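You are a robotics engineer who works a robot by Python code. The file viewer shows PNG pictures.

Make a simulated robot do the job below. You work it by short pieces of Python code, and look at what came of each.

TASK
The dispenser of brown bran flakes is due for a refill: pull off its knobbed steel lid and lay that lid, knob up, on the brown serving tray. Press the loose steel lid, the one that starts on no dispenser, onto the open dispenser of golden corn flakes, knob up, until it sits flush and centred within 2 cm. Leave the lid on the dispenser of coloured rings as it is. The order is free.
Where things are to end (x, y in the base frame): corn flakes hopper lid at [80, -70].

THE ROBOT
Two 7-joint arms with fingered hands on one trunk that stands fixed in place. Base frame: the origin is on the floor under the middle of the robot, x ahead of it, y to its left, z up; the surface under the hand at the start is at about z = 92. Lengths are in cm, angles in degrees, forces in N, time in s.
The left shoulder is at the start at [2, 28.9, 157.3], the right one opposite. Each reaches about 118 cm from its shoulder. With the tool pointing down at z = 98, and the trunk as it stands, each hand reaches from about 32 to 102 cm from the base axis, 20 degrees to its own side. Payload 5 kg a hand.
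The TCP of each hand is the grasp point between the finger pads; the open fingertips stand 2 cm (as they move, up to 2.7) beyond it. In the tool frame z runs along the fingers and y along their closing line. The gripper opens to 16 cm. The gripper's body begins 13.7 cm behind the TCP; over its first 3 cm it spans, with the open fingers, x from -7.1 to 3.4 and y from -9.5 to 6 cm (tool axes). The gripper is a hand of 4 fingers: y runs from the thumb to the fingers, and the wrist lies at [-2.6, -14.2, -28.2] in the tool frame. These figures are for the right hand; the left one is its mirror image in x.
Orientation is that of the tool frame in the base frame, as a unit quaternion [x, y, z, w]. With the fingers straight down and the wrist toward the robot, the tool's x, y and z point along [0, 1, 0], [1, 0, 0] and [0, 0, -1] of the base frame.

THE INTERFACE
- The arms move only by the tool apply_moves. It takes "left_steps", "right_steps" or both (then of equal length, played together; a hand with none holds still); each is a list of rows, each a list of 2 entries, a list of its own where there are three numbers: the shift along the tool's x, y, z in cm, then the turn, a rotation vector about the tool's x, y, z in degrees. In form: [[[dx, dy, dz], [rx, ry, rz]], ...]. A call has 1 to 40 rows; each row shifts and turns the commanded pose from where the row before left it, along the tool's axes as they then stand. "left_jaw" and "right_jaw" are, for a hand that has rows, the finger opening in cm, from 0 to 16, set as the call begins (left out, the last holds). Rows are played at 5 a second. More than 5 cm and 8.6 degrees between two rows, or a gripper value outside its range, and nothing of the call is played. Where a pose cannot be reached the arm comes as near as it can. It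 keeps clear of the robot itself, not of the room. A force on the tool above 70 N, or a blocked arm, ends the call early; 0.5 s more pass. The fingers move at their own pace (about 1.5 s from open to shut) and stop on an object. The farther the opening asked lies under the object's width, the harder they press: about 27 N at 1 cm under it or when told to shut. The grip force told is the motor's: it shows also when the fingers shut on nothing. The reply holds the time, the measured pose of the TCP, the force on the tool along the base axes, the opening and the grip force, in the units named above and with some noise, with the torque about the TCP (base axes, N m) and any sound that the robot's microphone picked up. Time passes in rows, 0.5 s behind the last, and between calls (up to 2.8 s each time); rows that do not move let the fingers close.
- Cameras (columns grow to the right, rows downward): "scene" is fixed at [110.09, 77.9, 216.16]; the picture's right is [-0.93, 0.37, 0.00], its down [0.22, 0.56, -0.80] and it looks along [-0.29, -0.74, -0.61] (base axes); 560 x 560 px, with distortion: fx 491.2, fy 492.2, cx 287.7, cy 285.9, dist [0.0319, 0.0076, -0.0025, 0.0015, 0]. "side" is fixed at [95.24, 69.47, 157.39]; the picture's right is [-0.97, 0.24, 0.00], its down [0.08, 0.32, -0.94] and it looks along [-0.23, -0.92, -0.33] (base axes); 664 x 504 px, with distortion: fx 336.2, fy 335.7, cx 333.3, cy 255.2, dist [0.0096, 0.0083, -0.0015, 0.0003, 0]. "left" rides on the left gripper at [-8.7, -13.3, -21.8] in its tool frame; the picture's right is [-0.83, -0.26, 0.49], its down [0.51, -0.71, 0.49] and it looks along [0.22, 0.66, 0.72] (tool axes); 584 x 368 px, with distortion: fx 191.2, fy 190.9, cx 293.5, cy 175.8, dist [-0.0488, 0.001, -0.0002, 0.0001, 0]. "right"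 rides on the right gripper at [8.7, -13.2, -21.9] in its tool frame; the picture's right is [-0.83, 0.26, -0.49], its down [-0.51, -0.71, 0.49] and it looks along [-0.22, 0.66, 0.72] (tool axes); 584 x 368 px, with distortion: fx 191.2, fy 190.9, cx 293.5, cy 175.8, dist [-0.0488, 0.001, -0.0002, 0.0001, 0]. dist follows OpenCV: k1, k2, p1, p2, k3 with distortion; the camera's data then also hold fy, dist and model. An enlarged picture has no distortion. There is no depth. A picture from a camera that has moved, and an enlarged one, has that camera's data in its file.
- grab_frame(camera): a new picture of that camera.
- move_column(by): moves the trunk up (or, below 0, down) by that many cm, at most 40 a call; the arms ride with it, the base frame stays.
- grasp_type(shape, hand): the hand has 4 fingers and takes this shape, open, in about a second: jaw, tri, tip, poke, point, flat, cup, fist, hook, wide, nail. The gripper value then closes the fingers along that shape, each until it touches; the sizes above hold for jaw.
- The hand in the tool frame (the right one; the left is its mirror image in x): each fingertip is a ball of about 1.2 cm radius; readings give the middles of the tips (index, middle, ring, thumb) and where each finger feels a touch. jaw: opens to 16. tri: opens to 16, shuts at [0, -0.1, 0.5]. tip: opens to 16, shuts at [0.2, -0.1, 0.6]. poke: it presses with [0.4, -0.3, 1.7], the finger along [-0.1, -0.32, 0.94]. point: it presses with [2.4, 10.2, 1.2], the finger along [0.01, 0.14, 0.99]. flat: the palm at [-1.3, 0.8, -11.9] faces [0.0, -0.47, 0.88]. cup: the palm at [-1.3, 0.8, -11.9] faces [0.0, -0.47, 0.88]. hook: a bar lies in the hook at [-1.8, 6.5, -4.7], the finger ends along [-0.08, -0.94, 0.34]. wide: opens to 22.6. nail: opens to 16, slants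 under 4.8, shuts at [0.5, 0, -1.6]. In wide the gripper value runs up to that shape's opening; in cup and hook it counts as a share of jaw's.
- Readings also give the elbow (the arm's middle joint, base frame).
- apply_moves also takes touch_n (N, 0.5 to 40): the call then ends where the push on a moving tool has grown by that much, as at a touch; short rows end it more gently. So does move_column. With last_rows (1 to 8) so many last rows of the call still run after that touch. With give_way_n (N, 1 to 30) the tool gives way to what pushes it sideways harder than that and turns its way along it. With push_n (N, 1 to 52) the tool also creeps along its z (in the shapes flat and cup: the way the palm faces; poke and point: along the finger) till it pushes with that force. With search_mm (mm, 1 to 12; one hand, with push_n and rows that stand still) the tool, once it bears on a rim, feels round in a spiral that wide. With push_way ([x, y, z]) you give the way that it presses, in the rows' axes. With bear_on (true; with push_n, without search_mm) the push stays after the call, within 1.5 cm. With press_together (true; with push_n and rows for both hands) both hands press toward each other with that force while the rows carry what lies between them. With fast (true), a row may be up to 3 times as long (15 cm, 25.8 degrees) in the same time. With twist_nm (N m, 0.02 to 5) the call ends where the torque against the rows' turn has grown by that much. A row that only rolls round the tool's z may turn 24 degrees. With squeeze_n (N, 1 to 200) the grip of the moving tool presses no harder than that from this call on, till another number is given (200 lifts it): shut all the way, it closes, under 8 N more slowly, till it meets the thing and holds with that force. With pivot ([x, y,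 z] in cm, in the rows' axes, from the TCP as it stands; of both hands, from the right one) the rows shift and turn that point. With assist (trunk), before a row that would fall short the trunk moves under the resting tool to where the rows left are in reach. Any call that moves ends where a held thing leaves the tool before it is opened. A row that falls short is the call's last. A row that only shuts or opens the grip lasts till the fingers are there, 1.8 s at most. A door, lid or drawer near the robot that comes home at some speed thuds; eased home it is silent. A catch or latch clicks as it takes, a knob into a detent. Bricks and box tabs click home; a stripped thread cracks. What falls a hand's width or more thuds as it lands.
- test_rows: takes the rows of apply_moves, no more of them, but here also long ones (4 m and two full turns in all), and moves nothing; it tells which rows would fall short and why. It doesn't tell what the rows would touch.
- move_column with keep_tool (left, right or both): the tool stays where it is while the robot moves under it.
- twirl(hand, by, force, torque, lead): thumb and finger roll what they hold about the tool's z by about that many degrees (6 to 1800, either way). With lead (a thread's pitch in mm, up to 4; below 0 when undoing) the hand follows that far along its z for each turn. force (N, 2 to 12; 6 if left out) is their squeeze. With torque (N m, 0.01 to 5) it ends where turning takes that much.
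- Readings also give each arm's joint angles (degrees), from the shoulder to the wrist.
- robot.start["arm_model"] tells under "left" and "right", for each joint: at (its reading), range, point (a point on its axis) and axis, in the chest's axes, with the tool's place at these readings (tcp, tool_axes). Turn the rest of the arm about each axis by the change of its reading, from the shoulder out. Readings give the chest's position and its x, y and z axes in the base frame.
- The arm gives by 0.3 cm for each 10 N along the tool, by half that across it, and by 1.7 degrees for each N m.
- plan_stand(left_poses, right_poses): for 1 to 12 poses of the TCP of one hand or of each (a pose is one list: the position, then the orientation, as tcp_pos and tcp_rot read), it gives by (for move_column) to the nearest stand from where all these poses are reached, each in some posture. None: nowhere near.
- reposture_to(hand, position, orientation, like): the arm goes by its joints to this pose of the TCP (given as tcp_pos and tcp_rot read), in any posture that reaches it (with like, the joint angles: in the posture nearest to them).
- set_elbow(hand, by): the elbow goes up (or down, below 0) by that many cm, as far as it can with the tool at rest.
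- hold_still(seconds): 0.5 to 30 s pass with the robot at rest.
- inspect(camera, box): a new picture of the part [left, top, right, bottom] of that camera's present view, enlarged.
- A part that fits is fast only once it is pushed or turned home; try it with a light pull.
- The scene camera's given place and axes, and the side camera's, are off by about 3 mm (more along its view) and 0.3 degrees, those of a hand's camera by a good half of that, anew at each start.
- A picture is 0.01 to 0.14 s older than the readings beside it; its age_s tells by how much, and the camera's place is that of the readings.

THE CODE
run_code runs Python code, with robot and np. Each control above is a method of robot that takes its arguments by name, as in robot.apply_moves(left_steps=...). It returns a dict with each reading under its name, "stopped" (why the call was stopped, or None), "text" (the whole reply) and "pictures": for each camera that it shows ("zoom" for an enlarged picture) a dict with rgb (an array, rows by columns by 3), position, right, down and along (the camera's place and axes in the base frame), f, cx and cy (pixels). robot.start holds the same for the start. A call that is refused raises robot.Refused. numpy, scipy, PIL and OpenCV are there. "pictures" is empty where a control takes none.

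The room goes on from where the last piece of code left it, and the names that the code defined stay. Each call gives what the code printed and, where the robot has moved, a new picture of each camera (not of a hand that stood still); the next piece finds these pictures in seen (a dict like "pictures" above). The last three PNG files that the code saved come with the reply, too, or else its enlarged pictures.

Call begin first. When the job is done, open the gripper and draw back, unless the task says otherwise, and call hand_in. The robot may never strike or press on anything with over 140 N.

Request:
begin()

```text
The code runs in /workdir/runs/start0.
time_s: 0.0
left_tcp_pos: [60.1, -3.95, 169.35]
left_tcp_rot: [0.707, 0.707, 0.001, 0.0]
left_ft_force: [0.6, -1.0, 0.4]
left_ft_torque: [0.01, 0.03, -0.01]
left_opening: 15.93
left_grasp_force: 0.1
left_shape: jaw
left_fingertips: [[-1.14, 9.1, 0.43], [1.88, 9.15, 0.51], [4.83, 9.28, -0.09], [0.05, -9.23, 0.3]]
left_joint angles: [147.2, 13.9, 71.8, 89.4, 110.0, 77.6, -109.6]
left_elbow: [26.95, 36.57, 193.95]
right_tcp_pos: [18.52, -78.25, 165.77]
right_tcp_rot: [0.707, 0.707, 0.0, 0.0]
right_ft_force: [0.3, 0.1, 0.6]
right_ft_torque: [0.0, 0.04, -0.01]
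right_opening: 15.95
right_grasp_force: 0.0
right_shape: jaw
right_fingertips: [[1.09, 9.01, 0.5], [-1.87, 9.13, 0.58], [-4.86, 9.26, 0.02], [-0.06, -9.31, 0.32]]
right_joint angles: [155.7, 12.5, -108.1, 94.9, -118.9, 97.5, 66.0]
right_elbow: [18.71, -41.9, 196.72]
trunk travel left (down, up): [-57.5, 11.5]
chest position: [0.75, -0.54, 157.23]
chest axes: [[1.0, 0.0, -0.0046], [0.0, 1.0, 0.0036], [0.0046, -0.0036, 1.0]]
at 0 s; pictures: scene, right, left, side
```

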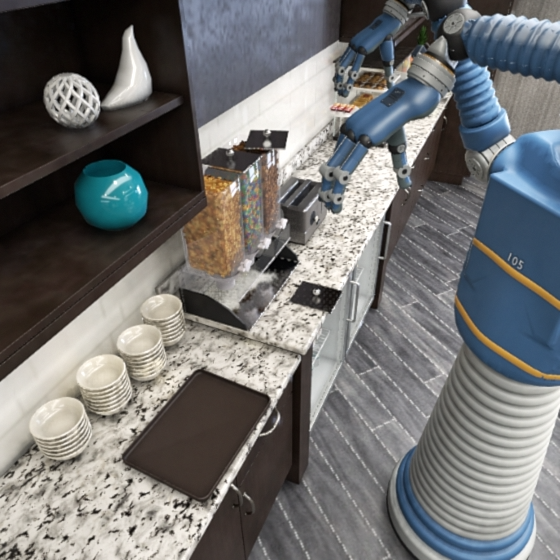

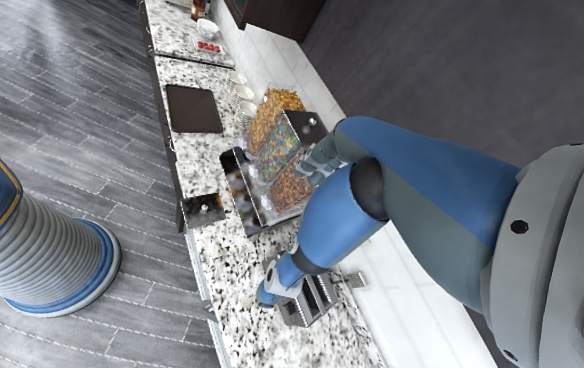

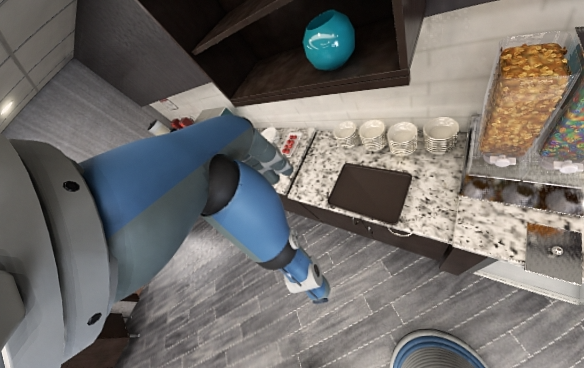

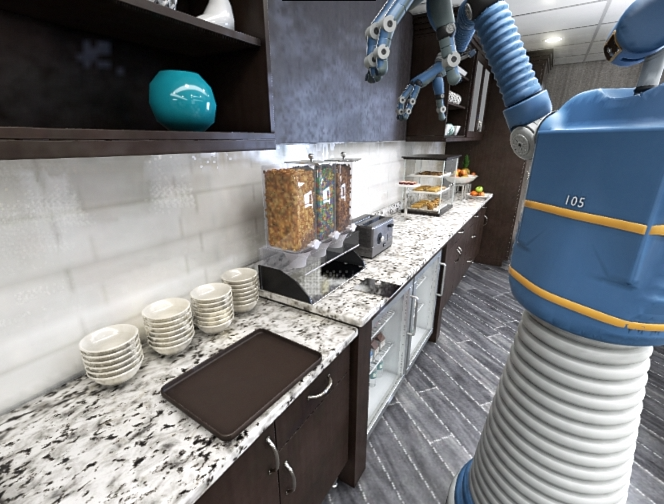

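```python
import json
print(robot.start.keys())
for k,v in robot.start['pictures'].items():
    print(k,{kk:(vv if kk!='rgb' else vv.shape) for kk,vv in v.items()})
print(robot.start['arm_model'])
from PIL import Image
z1=robot.inspect(camera='scene',box=[170,110,310,250]);
z2=robot.inspect(camera='side',box=[245,135,385,275]);
z3=robot.inspect(camera='scene',box=[240,230,380,370]);
for z in (z1,z2,z3):
    v=z['pictures']['zoom'];print({kk:(vv if kk!='rgb' else vv.shape) for kk,vv in v.items()})
```

```text
dict_keys(['stopped', 'text', 'time_s', 'left_tcp_pos', 'left_tcp_rot', 'left_ft_force', 'left_ft_torque', 'left_opening', 'left_grasp_force', 'left_shape', 'left_fingertips', 'left_joint angles', 'left_elbow', 'right_tcp_pos', 'right_tcp_rot', 'right_ft_force', 'right_ft_torque', 'right_opening', 'right_grasp_force', 'right_shape', 'right_fingertips', 'right_joint angles', 'right_elbow', 'trunk travel left (down, up)', 'chest position', 'chest axes', 'pictures', 'arm_model'])
scene {'position': array([110.09,  77.9 , 216.16]), 'right': array([-0.9309,  0.3653,  0.    ]), 'down': array([ 0.2215,  0.5646, -0.7951]), 'along': array([-0.2904, -0.7401, -0.6065]), 'f': 491.2, 'cx': 287.7, 'cy': 285.9, 'fy': 492.2, 'dist': array([ 0.0319,  0.0076, -0.0025,  0.0015,  0.    ]), 'model': 'radial', 'age_s': 0.067, 'rgb': (560, 560, 3)}
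right {'position': array([  5.24, -69.57, 187.51]), 'right': array([ 0.2594, -0.8354,  0.4846]), 'down': array([-0.7093, -0.5053, -0.4914]), 'along': array([ 0.6554, -0.2163, -0.7237]), 'f': 191.2, 'cx': 293.5, 'cy': 175.8, 'fy': 190.9, 'dist': array([-0.0488,  0.001 , -0.0002,  0.0001,  0.    ]), 'model': 'radial', 'age_s': 0.027, 'rgb': (368, 584, 3)}
left {'position': array([ 46.74, -12.63, 191.06]), 'right': array([-0.2578, -0.8341, -0.4877]), 'down': array([-0.7091,  0.5061, -0.4908]), 'along': array([ 0.6562,  0.2194, -0.722 ]), 'f': 191.2, 'cx': 293.5, 'cy': 175.8, 'fy': 190.9, 'dist': array([-0.0488,  0.001 , -0.0002,  0.0001,  0.    ]), 'model': 'radial', 'age_s': 0.048, 'rgb': (368, 584, 3)}
side {'position': array([ 95.24,  69.47, 157.39]), 'right': array([-0.9705,  0.2413,  0.    ]), 'down': array([ 0.08  ,  0.3216, -0.9435]), 'along': array([-0.2277, -0.9156, -0.3314]), 'f': 336.2, 'cx': 333.3, 'cy': 255.2, 'fy': 335.7, 'dist': array([ 0.0096,  0.0083, -0.0015,  0.0003,  0.    ]), 'model': 'radial', 'age_s': 0.107, 'rgb': (504, 664, 3)}
{'left': {'at': [147.19, 13.89, 71.75, 89.43, 110.0, 77.57, -109.63], 'range': [[-66.0, 170.0], [-23.0, 147.0], [-147.0, 147.0], [2.0, 144.0], [-164.0, 164.0], [-115.0, 115.0], [-172.0, 172.0]], 'point': [[1.27, 21.39, 0.02], [1.27, 29.48, -0.01], [8.28, 32.74, 10.96], [25.96, 37.15, 36.64], [32.93, 25.88, 39.94], [43.93, 0.07, 40.93], [47.28, 0.05, 36.57]], 'axis': [[0.0, -1.0, 0.0036], [-0.843, 0.002, 0.5379], [-0.5222, -0.2431, -0.8175], [0.7602, 0.3018, -0.5753], [-0.3917, 0.9194, -0.0353], [0.747, 0.3402, 0.5712], [-0.6088, 0.0051, 0.7933]], 'slides': [False, False, False, False, False, False, False], 'tcp': [58.42, -2.75, 12.88], 'tool_axes': [[-0.0005, 1.0, -0.0068], [1.0, 0.0005, 0.0088], [0.0088, -0.0068, -0.9999]]},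 'right': {'at': [155.72, 12.5, -108.06, 94.94, -118.86, 97.55, 66.0], 'range': [[-66.0, 170.0], [-23.0, 147.0], [-147.0, 147.0], [2.0, 144.0], [-164.0, 164.0], [-115.0, 115.0], [-172.0, 172.0]], 'point': [[1.27, -20.25, 0.17], [1.27, -28.34, 0.2], [6.6, -31.2, 12.18], [17.77, -41.09, 39.91], [13.75, -54.08, 41.19], [2.52, -79.53, 37.4], [5.87, -79.56, 33.03]], 'axis': [[0.0, -1.0, 0.0036], [0.9134, -0.0015, -0.407], [0.3973, -0.2133, 0.8926], [0.8411, -0.3043, -0.4471], [-0.3998, -0.9066, -0.1352], [0.725, -0.403, 0.5586], [0.6085, -0.0051, -0.7935]], 'slides': [False, False, False, False, False, False, False], 'tcp': [17.0, -77.07, 9.31], 'tool_axes': [[-0.0001, 1.0, -0.0066], [1.0, 0.0002, 0.0084], [0.0084, -0.0066, -0.9999]]}}
{'position': array([110.09,  77.9 , 216.16]), 'right': array([-0.9309,  0.3653,  0.    ]), 'down': array([ 0.2215,  0.5646, -0.7951]), 'along': array([-0.2904, -0.7401, -0.6065]), 'f': 1967.9, 'cx': 470.7, 'cy': 700.5, 'age_s': 0.067, 'rgb': (560, 560, 3)}
{'position': array([ 95.24,  69.47, 157.39]), 'right': array([-0.9705,  0.2413,  0.    ]), 'down': array([ 0.08  ,  0.3216, -0.9435]), 'along': array([-0.2277, -0.9156, -0.3314]), 'f': 1212.3, 'cx': 397.7, 'cy': 432.8, 'age_s': 0.107, 'rgb': (504, 664, 3)}
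{'position': array([110.09,  77.9 , 216.16]), 'right': array([-0.9309,  0.3653,  0.    ]), 'down': array([ 0.2215,  0.5646, -0.7951]), 'along': array([-0.2904, -0.7401, -0.6065]), 'f': 1966.7, 'cx': 190.9, 'cy': 223.3, 'age_s': 0.067, 'rgb': (560, 560, 3)}
at 0 s; pictures: 002_zoom.png, 003_zoom.png, 004_zoom.png
```

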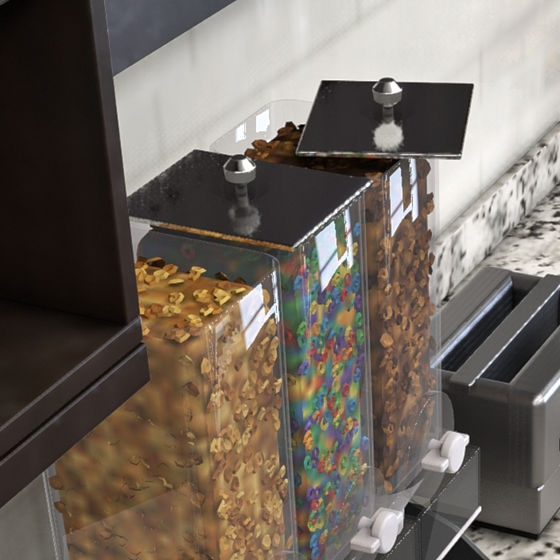

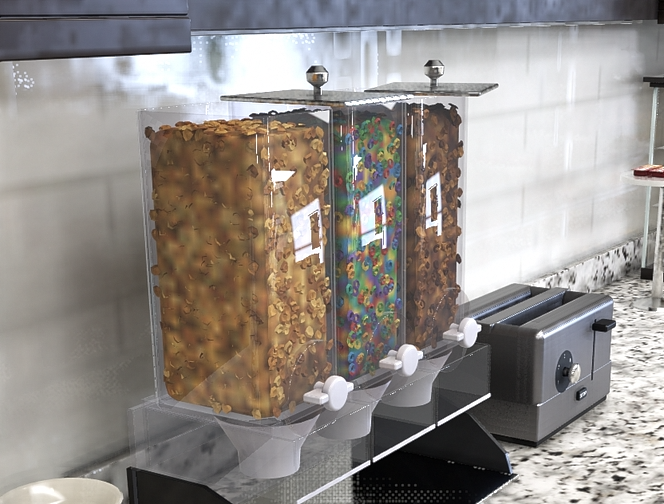

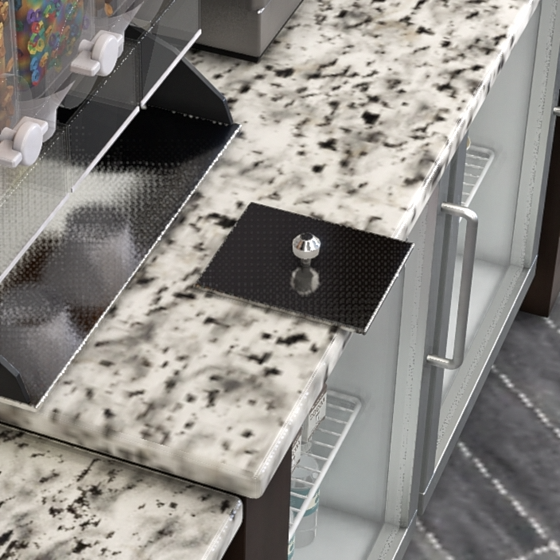

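```python
import cv2
from scipy.spatial.transform import Rotation as Rot
np.set_printoptions(precision=2,suppress=True)
def Kof(p): return np.array([[p['f'],0,p['cx']],[0,p.get('fy',p['f']),p['cy']],[0,0,1.]])
def ray(p,u,v):
    if 'dist' in p:
        x,y=cv2.undistortPoints(np.array([[[u,v]]],float),Kof(p),np.array(p['dist'],float))[0,0]
    else:
        x,y=(u-p['cx'])/p['f'],(v-p['cy'])/p['f']
    d=x*np.array(p['right'])+y*np.array(p['down'])+np.array(p['along'])
    return np.array(p['position'],float),d/np.linalg.norm(d)
def tri(*obs):
    A=np.zeros((3,3));b=np.zeros(3);rs=[]
    for p,u,v in obs:
        o,d=ray(p,u,v);M=np.eye(3)-np.outer(d,d);A+=M;b+=M@o;rs.append((o,M))
    X=np.linalg.solve(A,b)
    return X,[round(float(np.linalg.norm(M@(X-o))),2) for o,M in rs]
def onz(p,u,v,z):
    o,d=ray(p,u,v);return o+d*(z-o[2])/d[2]
def proj(p,X):
    X=np.atleast_2d(np.array(X,float));R=np.array([p['right'],p['down'],p['along']]);c=(X-np.array(p['position']))@R.T
    uv,_=cv2.projectPoints(c,np.zeros(3),np.zeros(3),Kof(p),np.array(p.get('dist',np.zeros(5)),float))
    return uv[:,0]
S0=robot.start['pictures']
Z1,Z2,Z3=[z['pictures']['zoom'] for z in (z1,z2,z3)]
print('rings knob',tri((Z1,239,168),(Z2,317,75)), tri((Z1,239,168),(Z2,317,75),(S0['right'],312,121)))
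print('bran knob',tri((Z1,387,92),(Z2,434,68)))
print('loose knob',tri((Z3,306,246),(S0['left'],557,251),(S0['right'],203,208)))
z4=robot.inspect(camera='side',box=[320,240,440,330]);Z4=z4['pictures']['zoom']
z5=robot.inspect(camera='right',box=[240,80,350,190]);Z5=z5['pictures']['zoom']
z6=robot.inspect(camera='left',box=[470,20,584,130]);Z6=z6['pictures']['zoom']
```

```text
rings knob (array([ 68.37, -81.78, 149.47]), [0.64, 0.64]) (array([ 68.55, -80.57, 149.59]), [0.78, 0.59, 0.34])
bran knob (array([ 50.3 , -94.08, 149.54]), [0.73, 0.73])
loose knob (array([ 42.56, -61.24,  95.1 ]), [0.73, 0.4, 0.93])
at 0 s; pictures: 005_zoom.png, 006_zoom.png, 007_zoom.png
```

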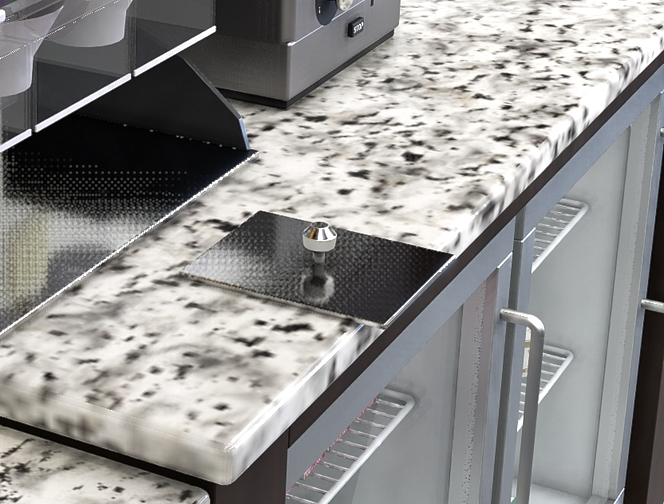

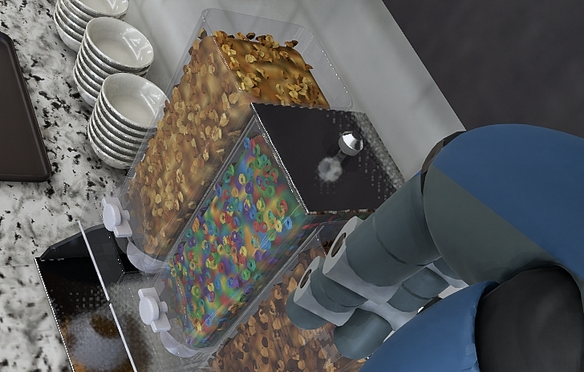

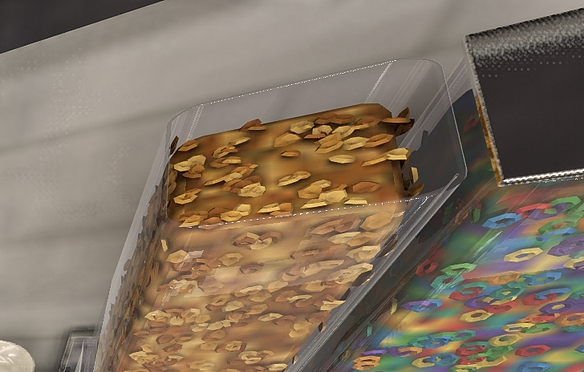

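```python
print('loose knob',tri((Z3,306,246),(Z4,319,236),(S0['left'],557,251),(S0['right'],203,208)))
print('rings knob',tri((Z1,239,168),(Z2,317,75),(Z5,350,143)))
for a,b in [((252,203),(260,211)),((413,243),(453,254)),((364,333),(383,327)),((195,286),(180,275))]:
    print('loose', tri((Z3,*a),(Z4,*b)), onz(Z3,*a,92.5), onz(Z4,*b,92.5))
print('rings corner', tri((Z1,294,246),(Z5,251,103),(Z6,500,183)), tri((Z1,370,181),(Z5,307,212)))
for nm,p,pts in [('rings Z1',Z1,[(294,246),(370,181),(194,149),(122,215)]),('bran Z1',Z1,[(296,153),(462,156),(475,83),(322,80)]),('rings Z6',Z6,[(466,35),(500,183)]),('corn Z6',Z6,[(167,118),(435,52),(470,190),(165,232)])]:
    for zz in (146.5,147):
        print(nm,zz,[onz(p,*q,zz)[:2] for q in pts])
for a,b,c in [((198,367),(260,328),(344,162)),((273,399),(324,355),(413,174)),((204,503),(226,442),(397,225)),((121,458),(159,389),(327,204))]:
    print('tray',tri((S0['scene'],*a),(S0['side'],*b),(S0['left'],*c)))
```

```text
loose knob (array([ 42.44, -61.16,  95.31]), [0.79, 0.36, 0.52, 0.86])
rings knob (array([ 68.5 , -80.79, 149.54]), [0.76, 0.59, 0.33])
loose (array([ 42.91, -74.36,  92.13]), [0.49, 0.49]) [ 43.62 -73.93  92.5 ] [ 42.68 -73.62  92.5 ]
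loose (array([ 30.14, -62.01,  92.05]), [0.51, 0.51]) [ 30.94 -61.6   92.5 ] [ 30.04 -61.08  92.5 ]
loose (array([ 40.83, -51.38,  91.71]), [0.42, 0.42]) [ 41.69 -50.63  92.5 ] [ 41.03 -49.93  92.5 ]
loose (array([ 53.41, -64.2 ,  91.7 ]), [0.47, 0.47]) [ 54.26 -63.27  92.5 ] [ 53.42 -62.65  92.5 ]
rings corner (array([ 67.94, -69.13, 146.84]), [0.46, 0.23, 0.27]) (array([ 57.48, -79.87, 146.85]), [0.41, 0.41])
rings Z1 146.5 [array([ 67.59, -70.9 ]), array([ 57.18, -81.55]), array([ 69.86, -94.53]), array([ 79.52, -82.38])]
rings Z1 147 [array([ 67.9 , -69.84]), array([ 57.56, -80.41]), array([ 70.15, -93.29]), array([ 79.74, -81.22])]
bran Z1 146.5 [array([ 61.39, -90.17]), array([ 47.45, -83.94]), array([  39.47, -100.92]), array([  53.33, -107.26])]
bran Z1 147 [array([ 61.74, -88.97]), array([ 47.9 , -82.77]), array([ 39.98, -99.64]), array([  53.74, -105.93])]
rings Z6 146.5 [array([ 80.85, -82.22]), array([ 68.03, -69.13])]
rings Z6 147 [array([ 80.46, -81.44]), array([ 67.79, -68.49])]
corn Z6 146.5 [array([ 90.88, -69.28]), array([ 80.94, -80.24]), array([ 68.61, -68.1 ]), array([ 78.7, -57.6])]
corn Z6 147 [array([ 90.38, -68.64]), array([ 80.56, -79.48]), array([ 68.37, -67.47]), array([ 78.34, -57.1 ])]
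tray (array([ 99.28, -15.03, 115.03]), [3.57, 7.96, 5.64])
tray (array([ 80.5 , -29.55,  91.91]), [9.0, 8.41, 17.27])
tray (array([101.76, -27.43,  44.59]), [5.48, 11.93, 11.64])
tray (array([114.64,  -1.12, 100.82]), [10.41, 4.63, 14.7])
at 0 s; pictures: none, as the robot has not moved
```

```python
for a,b,c in [((198,367),(260,328),(413,174)),((273,399),(324,355),(397,225)),((204,503),(226,442),(327,204)),((121,458),(159,389),(344,162))]:
    print('tray',tri((S0['scene'],*a),(S0['side'],*b),(S0['left'],*c)))
print('shelf corner bottom front', tri((S0['scene'],207,205),(S0['side'],275,149),(S0['left'],410,82)))
print('shelf corner', tri((Z1,149,380),(Z2,191,51)))
for k in ['scene','side','left','right']:
    Image.fromarray(S0[k]['rgb']).resize((S0[k]['rgb'].shape[1]*2,S0[k]['rgb'].shape[0]*2),Image.LANCZOS).save(f'big_{k}.png') if k!='right' else None
```

```text
tray (array([ 95.63, -43.85,  90.02]), [0.27, 0.31, 0.12])
tray (array([ 76.06, -22.1 ,  89.59]), [0.28, 0.42, 0.47])
tray (array([105.35,   4.42,  89.13]), [0.16, 0.1, 0.07])
tray (array([124.6 , -17.1 ,  90.67]), [0.24, 0.49, 0.69])
shelf corner bottom front (array([ 86.98, -39.12, 153.95]), [0.37, 0.45, 0.27])
shelf corner (array([ 86.77, -38.9 , 153.77]), [0.5, 0.5])
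at 0 s; pictures: big_scene.png, big_side.png, big_left.png
```

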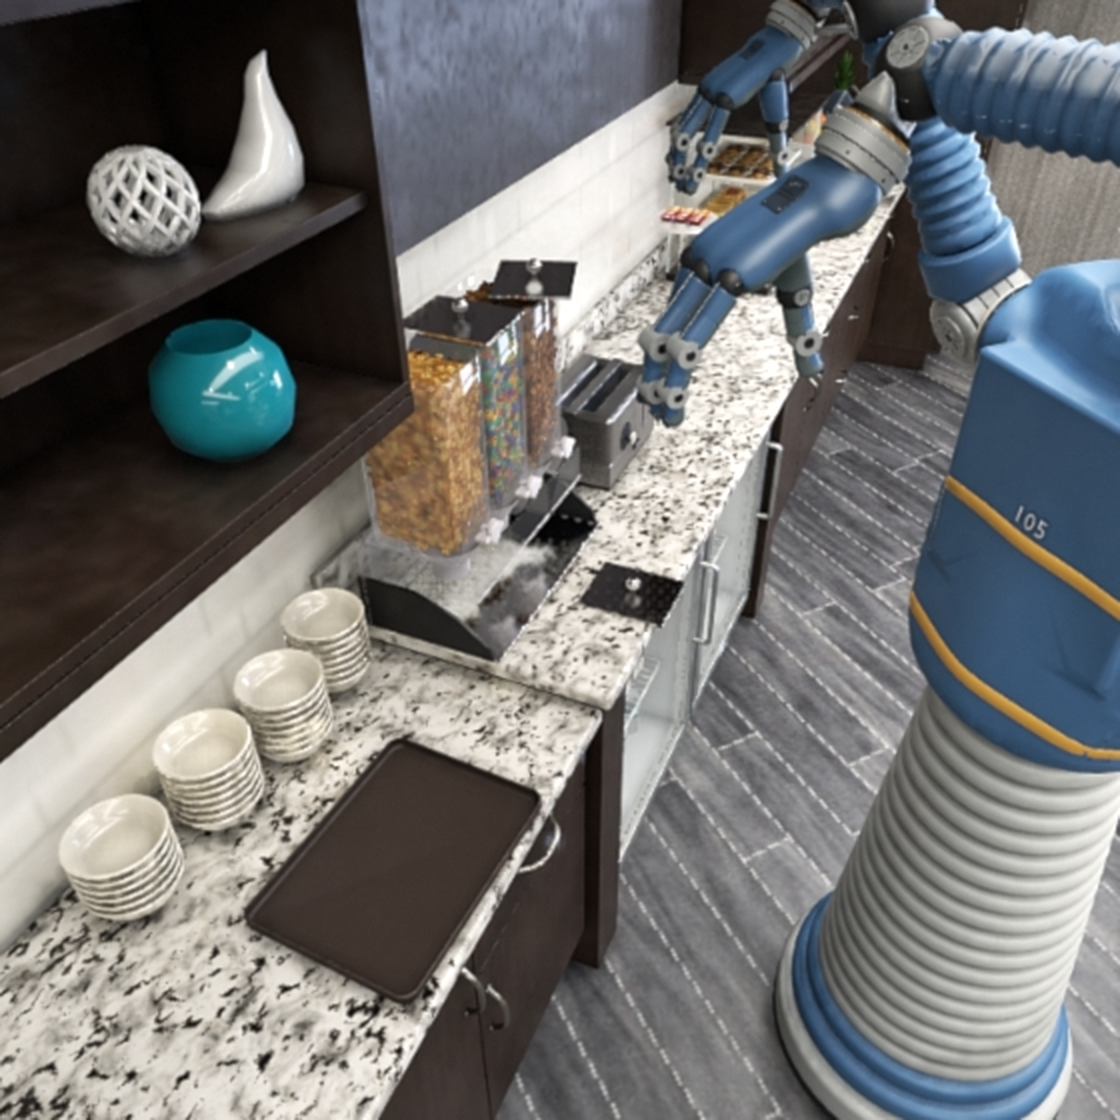

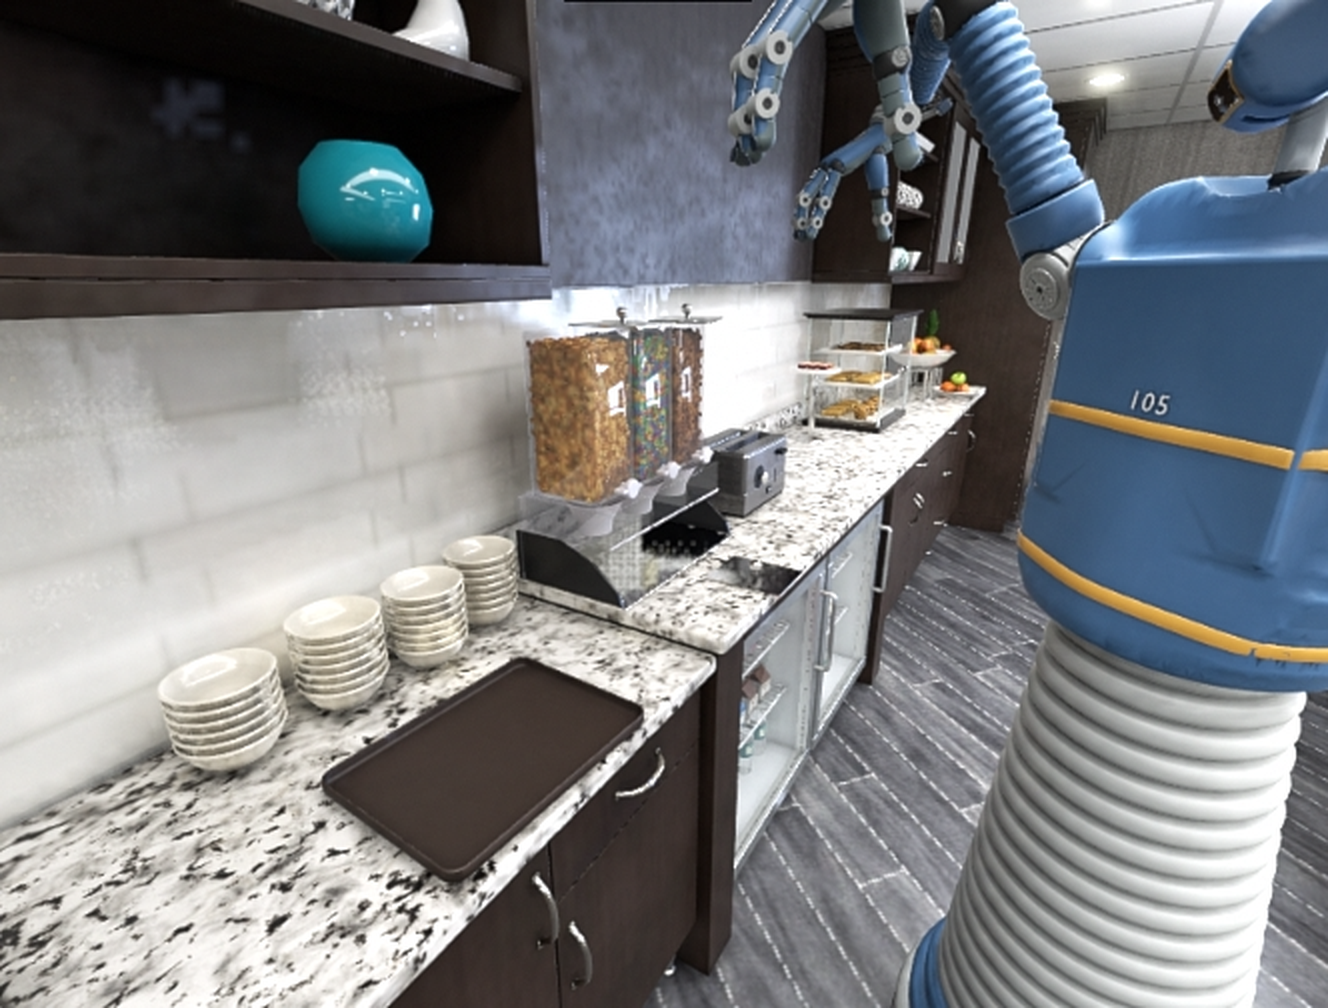

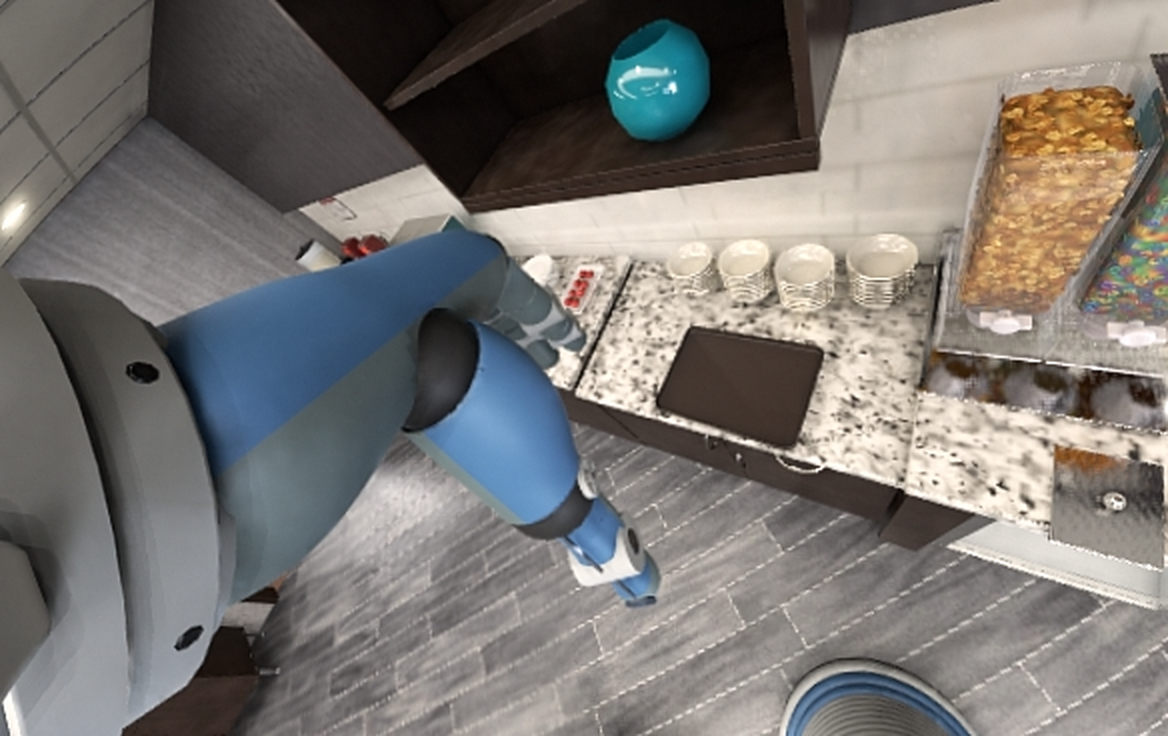

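```python
U=np.array([np.cos(np.radians(44)),np.sin(np.radians(44)),0]);W=np.array([U[1],-U[0],0]);ZZ=np.array([0,0,1.])
def uw(X): X=np.array(X,float);return np.array([X@U,X@W,X[2]])
def xy(u,w,z): return u*U+w*W+z*ZZ
def Ryaw(a,tilt=0):
    a=np.radians(a);R=np.array([[-np.sin(a),np.cos(a),0],[np.cos(a),np.sin(a),0],[0,0,-1.]]).T
    return Rot.from_matrix(R)*Rot.from_rotvec([np.radians(tilt),0,0])
last=dict(robot.start)
def upd(r):
    global last
    for k,v in r.items():
        if k!='pictures': last[k]=v
    return r
def pose(h): return np.array(last[h+'_tcp_pos'],float),Rot.from_quat(last[h+'_tcp_rot'])
def rows_between(p0,R0,p1,R1,step=3.0,ang=6.0,n=None):
    rv=(R0.inv()*R1).as_rotvec()
    if n is None: n=max(1,int(np.ceil(max(np.linalg.norm(p1-p0)/step,np.degrees(np.linalg.norm(rv))/ang))))
    rows=[];R=R0
    for i in range(n):
        rows.append([R.inv().apply((p1-p0)/n).tolist(),np.degrees(rv/n).tolist()]);R=R*Rot.from_rotvec(rv/n)
    return rows
def path(h,wps,step=3.0,ang=6.0,start=None):
    p,R=start or pose(h);rows=[]
    for q,Q in wps:
        q=np.array(q,float);Q=R if Q is None else Q
        rows+=rows_between(p,R,q,Q,step,ang);p,R=q,Q
    return rows
def show(h='right'):
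    p,R=pose(h);M=R.as_matrix()
    print(h,'t',last['time_s'],'p',p,'uw',uw(p),'yaw %.1f'%np.degrees(np.arctan2(M[1,1],M[0,1])),'z',np.round(M[:,2],3).tolist(),'F',last[h+'_ft_force'],'T',last[h+'_ft_torque'],'open',last[h+'_opening'],'grip',last[h+'_grasp_force'],'stopped',last['stopped'])
    print('   joints',last[h+'_joint angles'],'elbow',last[h+'_elbow'],'uw',uw(last[h+'_elbow']))
def go(h,wps,step=3.0,ang=6.0,**kw):
    rows=path(h,wps,step,ang)
    for i in range(0,len(rows),40):
        r=upd(robot.apply_moves(**{h+'_steps':rows[i:i+40]},**kw))
        if r['stopped']: break
    show(h);return r
def test(h,wps,**kw):
    r=robot.test_rows(**{h+'_steps':path(h,wps,step=kw.get('step',10),ang=20)});print(r['text'])
test('right',[(xy(-29,85,166),Ryaw(-46)),([50.3,-94.1,160],None),([50.3,-94.1,149],None)])
def P(p,R): return list(map(float,p))+R.as_quat().tolist()
for nm,pp in [('corn',P([80,-70,149],Ryaw(-45))),('loose',P([42.5,-61.3,95],Ryaw(-45))),('tray',P([96,-22,92],Ryaw(0))),('trayc',P([100,-20,92],Ryaw(0)))]:
    print(nm,robot.plan_stand(right_poses=[pp])['text'])
```

```text
every row is in reach
right fingertips at the last pose, as now bent (base frame): [[57.3, -99.7, 148.7], [55.2, -101.9, 148.6], [53.2, -104.0, 149.2], [43.7, -87.2, 148.9]]
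corn by: 10.0
loose by: 0.0
tray by: -30.0
trayc by: None
at 0 s; pictures: scene, side
```

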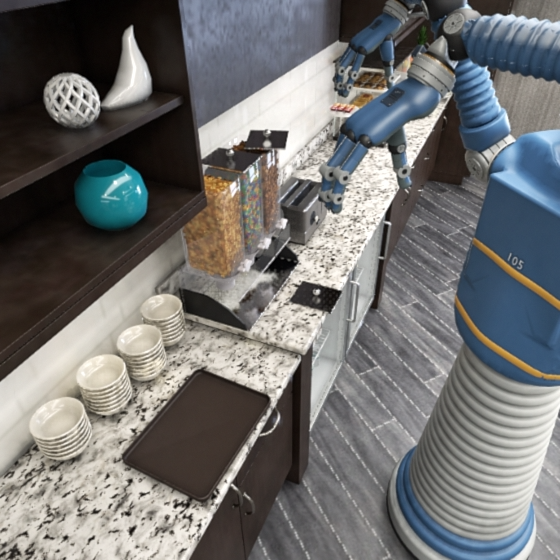

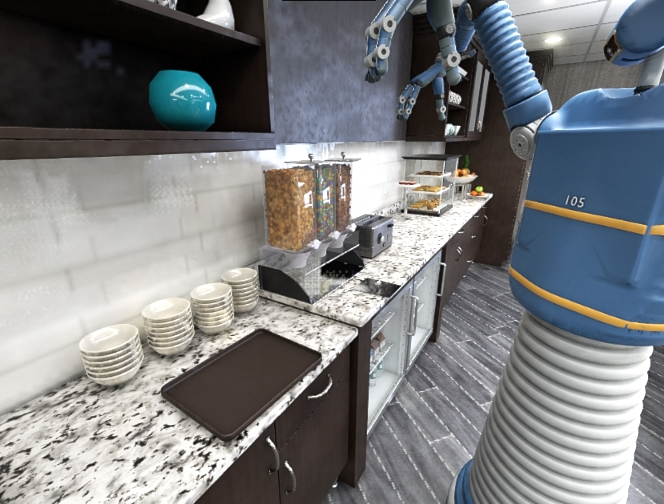

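```python
for u,w in [(50,80),(52,82),(55,82),(55,84)]:
    for yaw in (-30,-15,0,15):
        print(u,w,xy(u,w,92)[:2],yaw,robot.plan_stand(right_poses=[P(xy(u,w,92),Ryaw(yaw))])['text'])
r=go('right',[(xy(-33,88,163),Ryaw(-46))])
```

```text
50 80 [ 91.54 -22.81] -30 by: -30.0
50 80 [ 91.54 -22.81] -15 by: -30.0
50 80 [ 91.54 -22.81] 0 by: -30.0
50 80 [ 91.54 -22.81] 15 by: -30.0
52 82 [ 94.37 -22.86] -30 by: -30.0
52 82 [ 94.37 -22.86] -15 by: -30.0
52 82 [ 94.37 -22.86] 0 by: -30.0
52 82 [ 94.37 -22.86] 15 by: -30.0
55 82 [ 96.53 -20.78] -30 by: -40.0
55 82 [ 96.53 -20.78] -15 by: -30.0
55 82 [ 96.53 -20.78] 0 by: -30.0
55 82 [ 96.53 -20.78] 15 by: -30.0
55 84 [ 97.91 -22.22] -30 by: None
55 84 [ 97.91 -22.22] -15 by: -40.0
55 84 [ 97.91 -22.22] 0 by: -40.0
55 84 [ 97.91 -22.22] 15 by: None
right t 3.1 p [ 37.32 -85.99 163.06] uw [-32.89  87.78 163.06] yaw -45.7 z [-0.004, -0.002, -1.0] F [0.3, 0.1, 0.2] T [-0.01, -0.01, 0.02] open 15.96 grip 0.1 stopped None
   joints [131.5, 6.2, -104.1, 94.9, -98.4, 76.2, 114.9] elbow [34.34, -37.08, 187.06] uw [ -1.06  50.53 187.06]
at 3 s; pictures: scene, right, side
```

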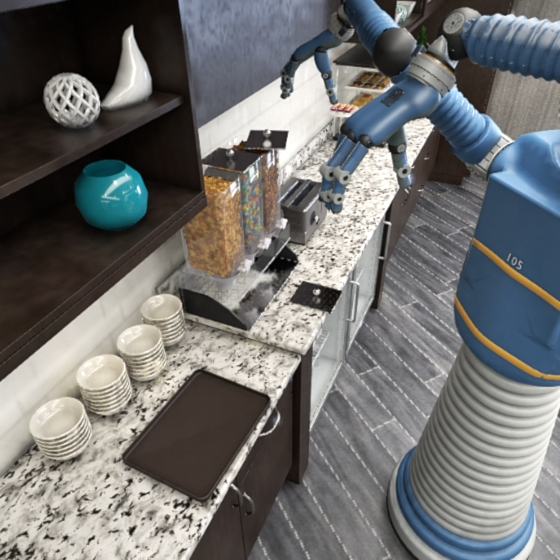

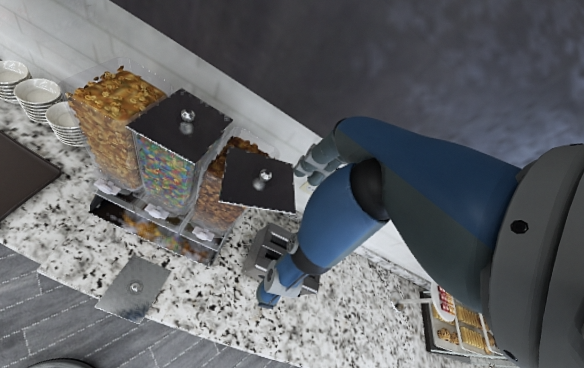

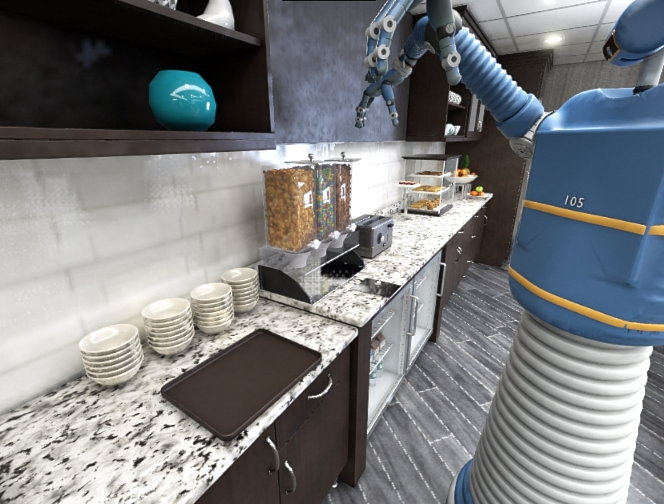

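```python
def zoom(cam,box):
    return robot.inspect(camera=cam,box=[int(b) for b in box])['pictures']['zoom']
A1=zoom('right',[190,125,330,220]);A2=zoom('right',[60,55,240,170]);A3=zoom('right',[80,245,200,330])
```

```text
at 3 s; pictures: 032_zoom.png, 033_zoom.png, 034_zoom.png
```

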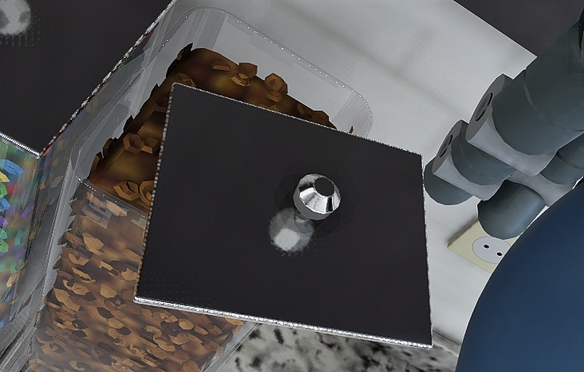

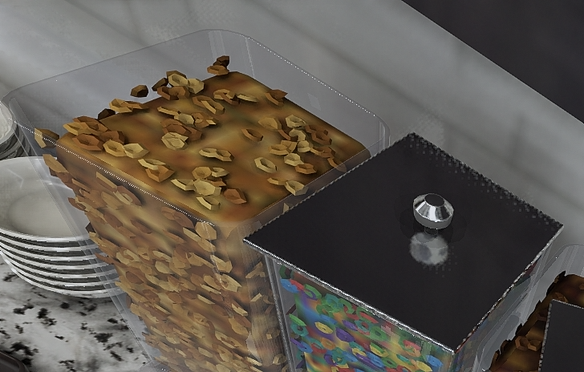

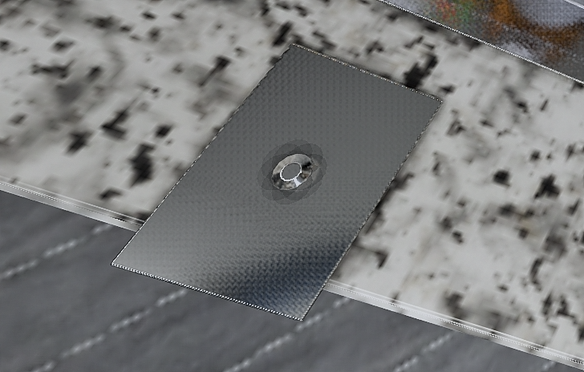

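```python
r=upd(robot.grasp_type(shape='tri',hand='right'));print(r['text'])
Z0=[[0,0,0],[0,0,0]]
for j in (7,5,3,2):
    r=upd(robot.apply_moves(right_steps=[Z0]*3,right_jaw=j));print(j,r['right_opening'],r['right_fingertips'])
r=go('right',[(xy(-22,97,160),Ryaw(-46))],right_jaw=7)
```

```text
time_s: 4.0
left_tcp_pos: [60.05, -3.96, 169.45]
left_tcp_rot: [0.707, 0.707, 0.001, -0.001]
left_ft_force: [0.0, 0.1, 0.4]
left_ft_torque: [-0.04, -0.01, -0.02]
left_opening: 15.93
left_grasp_force: 0.0
left_shape: jaw
left_fingertips: [[-1.14, 9.1, 0.43], [1.88, 9.15, 0.51], [4.83, 9.28, -0.09], [0.05, -9.23, 0.3]]
left_joint angles: [147.4, 13.9, 71.9, 89.6, 110.1, 77.7, -109.5]
left_elbow: [26.6, 36.39, 194.25]
right_tcp_pos: [37.29, -85.98, 163.08]
right_tcp_rot: [0.927, 0.376, -0.002, 0.0]
right_ft_force: [0.1, -0.6, 0.6]
right_ft_torque: [0.0, -0.03, -0.02]
right_opening: 16.01
right_grasp_force: 0.1
right_shape: tri
right_fingertips: [[1.6, 9.18, 0.46], [-1.48, 9.2, 0.57], [-4.51, -1.21, -7.86], [-0.06, -9.31, 0.32]]
right_joint angles: [131.4, 6.2, -104.2, 94.8, -98.4, 76.2, 114.9]
right_elbow: [34.53, -36.96, 187.03]
trunk travel left (down, up): [-57.5, 11.5]
chest position: [0.88, -0.51, 157.26]
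chest axes: [[1.0, 0.0, -0.0058], [0.0, 1.0, 0.0034], [0.0058, -0.0034, 1.0]]
7 7.03 [[1.51, 4.68, 0.52], [-1.52, 4.8, 0.66], [-4.44, -1.11, -8.68], [0.04, -4.89, 0.47]]
5 5.01 [[1.53, 3.7, 0.67], [-1.5, 3.69, 0.59], [-4.44, -1.11, -8.68], [0.13, -3.78, 0.42]]
3 3.08 [[1.59, 2.62, 0.61], [-1.41, 2.62, 0.63], [-4.44, -1.11, -8.68], [0.03, -2.75, 0.38]]
2 2.1 [[1.54, 2.24, 0.52], [-1.47, 2.11, 0.6], [-4.44, -1.11, -8.68], [0.02, -2.42, 0.42]]
right t 13.3 p [ 51.5  -85.33 160.02] uw [-22.23  97.16 160.02] yaw -46.4 z [-0.005, 0.007, -1.0] F [0.2, 0.4, -0.5] T [-0.05, -0.03, 0.04] open 6.99 grip 0.1 stopped None
   joints [123.4, 4.0, -98.2, 85.9, -95.0, 72.5, 129.2] elbow [38.96, -35.31, 182.13] uw [  3.5   52.46 182.13]
at 13 s; pictures: scene, right, side
```

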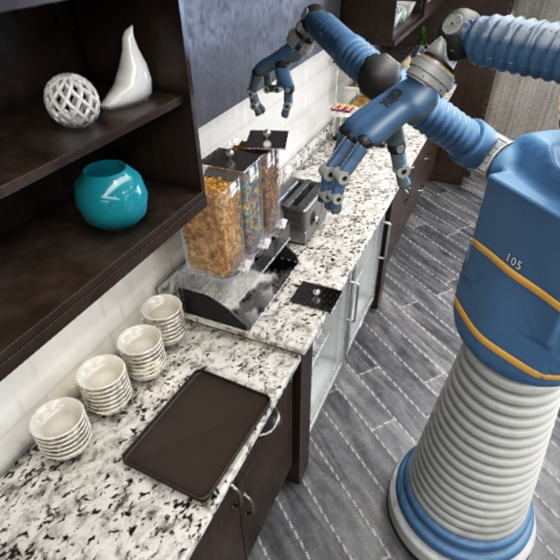

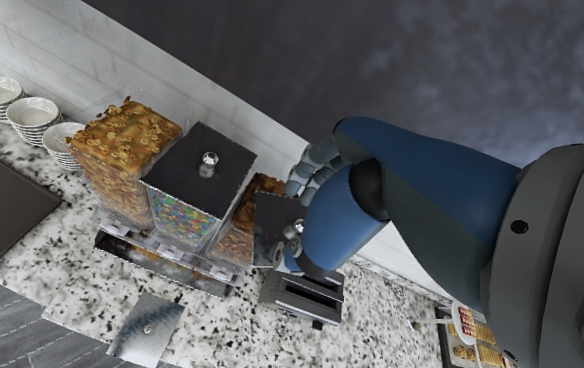

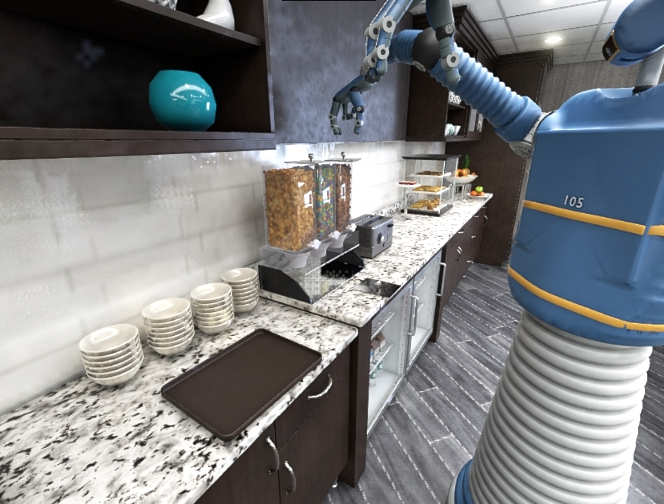

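```python
B1=zoom('right',[235,175,355,275]);B2=zoom('right',[60,85,270,230]);B3=zoom('side',[300,140,366,175])
```

```text
at 13 s; pictures: 042_zoom.png, 043_zoom.png, 044_zoom.png
```

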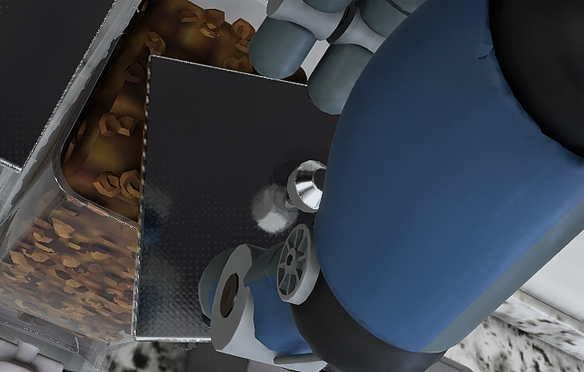

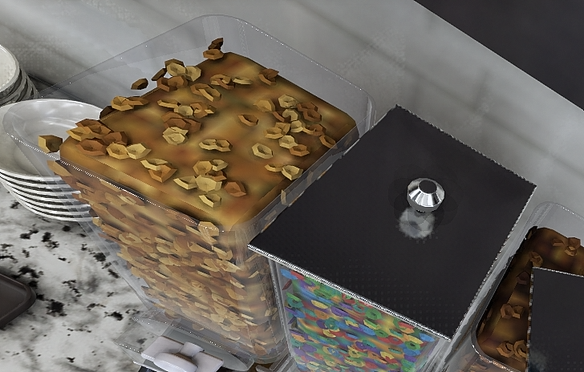

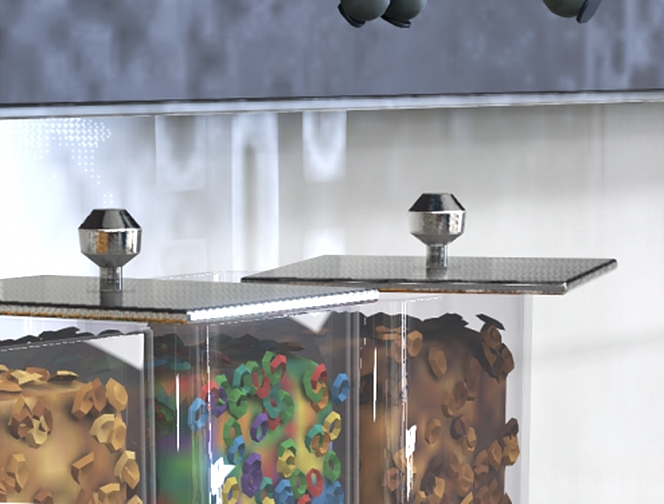

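```python
def T(nm,*o):
    X,e=tri(*o);print(nm,X,'uw',uw(X),e);return X
T('bran top',(A1,323,186),(B1,323,179))
T('bran top all',(A1,323,186),(B1,323,179),(B3,437,194),(Z1,387,81))
T('bran c1',(A1,173,83),(B1,150,55));T('bran c2',(A1,135,298),(B1,134,336))
T('bran c1 all',(A1,173,83),(B1,150,55),(Z1,296,152));T('bran c2 all',(A1,135,298),(B1,134,336),(Z1,462,154))
T('bran c3',(A1,431,345),(Z1,475,83));T('bran c4',(A1,421,154),(Z1,322,80))
T('rings top',(A2,434,200),(B2,427,187))
T('rings top all',(A2,434,200),(B2,427,187),(B3,109,209),(Z1,239,157))
T('r1',(A2,243,239),(B2,248,245));T('r2',(A2,412,132),(B2,398,105));T('r3',(A2,564,226),(B2,537,186));T('r4',(A2,455,350),(B2,451,337))
for zz in (146.6,147):
    c=[onz(A1,*q,zz) for q in [(173,83),(135,298),(431,345),(421,154)]];print(zz,np.array(c)[:,:2].tolist(),np.mean(c,0),[np.linalg.norm(c[i]-c[i-1]) for i in range(4)])
    c=[onz(B2,*q,zz) for q in [(248,245),(398,105),(537,186),(451,337)]];print(zz,np.array(c)[:,:2].round(2).tolist(),np.mean(c,0),[np.linalg.norm(c[i]-c[i-1]) for i in range(4)])
# fingertip check in the hand camera
p,R=pose('right')
print([proj(B1,p+R.apply(t))[0] for t in last['right_fingertips']])
print([proj(B3,p+R.apply(t))[0] for t in last['right_fingertips']])
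```

```text
bran top [ 50.69 -93.11 150.79] uw [-28.22 102.18 150.79] [0.1, 0.1]
bran top all [ 50.63 -93.12 150.77] uw [-28.27 102.15 150.77] [0.11, 0.12, 0.8, 0.69]
bran c1 [ 61.18 -88.22 147.29] uw [-17.27 105.96 147.29] [0.11, 0.11]
bran c2 [ 47.84 -81.98 147.07] uw [-22.54  92.2  147.07] [0.11, 0.11]
bran c1 all [ 61.53 -88.5  147.  ] uw [-17.22 106.41 147.  ] [0.26, 0.2, 0.39]
bran c2 all [ 47.92 -81.96 147.38] uw [-22.47  92.25 147.38] [0.26, 0.07, 0.29]
bran c3 [ 40.36 -98.01 147.46] uw [-39.05  98.54 147.46] [0.27, 0.27]
bran c4 [  53.89 -104.72  147.19] uw [-33.98 112.76 147.19] [0.31, 0.31]
rings top [ 68.42 -80.43 150.96] uw [ -6.65 105.39 150.96] [0.07, 0.07]
rings top all [ 68.59 -80.52 150.77] uw [ -6.6  105.57 150.77] [0.11, 0.05, 0.62, 0.66]
r1 [ 67.5  -68.95 147.38] uw [  0.66  96.49 147.38] [0.12, 0.12]
r2 [ 79.51 -81.43 147.87] uw [  0.63 113.81 147.87] [0.14, 0.14]
r3 [ 69.5  -92.05 147.44] uw [-13.95 114.5  147.44] [0.08, 0.08]
r4 [ 57.27 -79.65 147.1 ] uw [-14.13  97.08 147.1 ] [0.08, 0.08]
146.6 [[61.618814030047204, -88.42837964215921], [47.97821638608587, -82.00612558080891], [40.2738230205367, -98.41796043063597], [53.894158299815615, -104.91937202465493]] [ 50.94 -93.44 146.6 ] [np.float64(18.210522669877754), np.float64(15.076844872617546), np.float64(18.13025097093573), np.float64(15.092444660651035)]
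146.6 [[67.93, -69.05], [80.74, -82.01], [70.05, -92.69], [57.41, -79.87]] [ 69.03 -80.91 146.6 ] [np.float64(15.090877028774653), np.float64(18.218097136815985), np.float64(15.109511392089363), np.float64(18.00905544679691)]
147 [[61.33469279800079, -88.23998319495504], [47.836481350740506, -81.88476727620757], [40.21250962783799, -98.1252886098569], [53.690670217354075, -104.55883578222638]] [ 50.77 -93.2  147.  ] [np.float64(18.020433706726628), np.float64(14.919466533654942), np.float64(17.94099991695937), np.float64(14.93490348465259)]
147 [[67.71, -69.06], [80.37, -81.87], [69.81, -92.43], [57.31, -79.76]] [ 68.8  -80.78 147.  ] [np.float64(14.920117458434907), np.float64(18.011951766102353), np.float64(14.938540966153406), np.float64(17.80527547002978)]
[array([281.6 ,  45.23]), array([335.47,  81.75]), array([550.4 , 156.56]), array([244.08, 280.76])]
[array([340.48,  -2.48]), array([376.95,   0.84]), array([ 522.83, -223.77]), array([545.41,  -8.48])]
at 13 s; pictures: none, as the robot has not moved
```

```python
KB=np.array([50.7,-93.15,149.5])
test('right',[(KB+[0,0,10],Ryaw(-65)),(KB,None)])
r=go('right',[(KB+[0,0,10],Ryaw(-65)),(KB+[0,0,4.5],None)],step=2,right_jaw=7)
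C1=zoom('right',[245,170,345,270]);C2=zoom('side',[315,130,375,175]);C3=zoom('scene',[230,95,310,175])
print(proj(C1,[50.7,-93.15,150.75]))
```

```text
every row is in reach
right fingertips at the last pose, as now bent (base frame): [[54.3, -96.8, 149.2], [51.5, -98.0, 149.1], [46.2, -94.0, 158.4], [48.8, -88.7, 149.2]]
right t 15.4 p [ 50.84 -93.09 154.21] uw [-28.09 102.28 154.21] yaw -64.8 z [0.012, -0.006, -1.0] F [1.1, -0.6, 0.8] T [-0.01, -0.01, -0.01] open 6.99 grip 0.1 stopped None
   joints [115.5, 9.3, -98.3, 82.1, -94.1, 64.6, 146.9] elbow [41.38, -39.55, 176.64] uw [  2.29  57.19 176.64]
[[251.5  200.23]]
at 15 s; pictures: scene, right, side, 047_zoom.png, 048_zoom.png, 049_zoom.png
```

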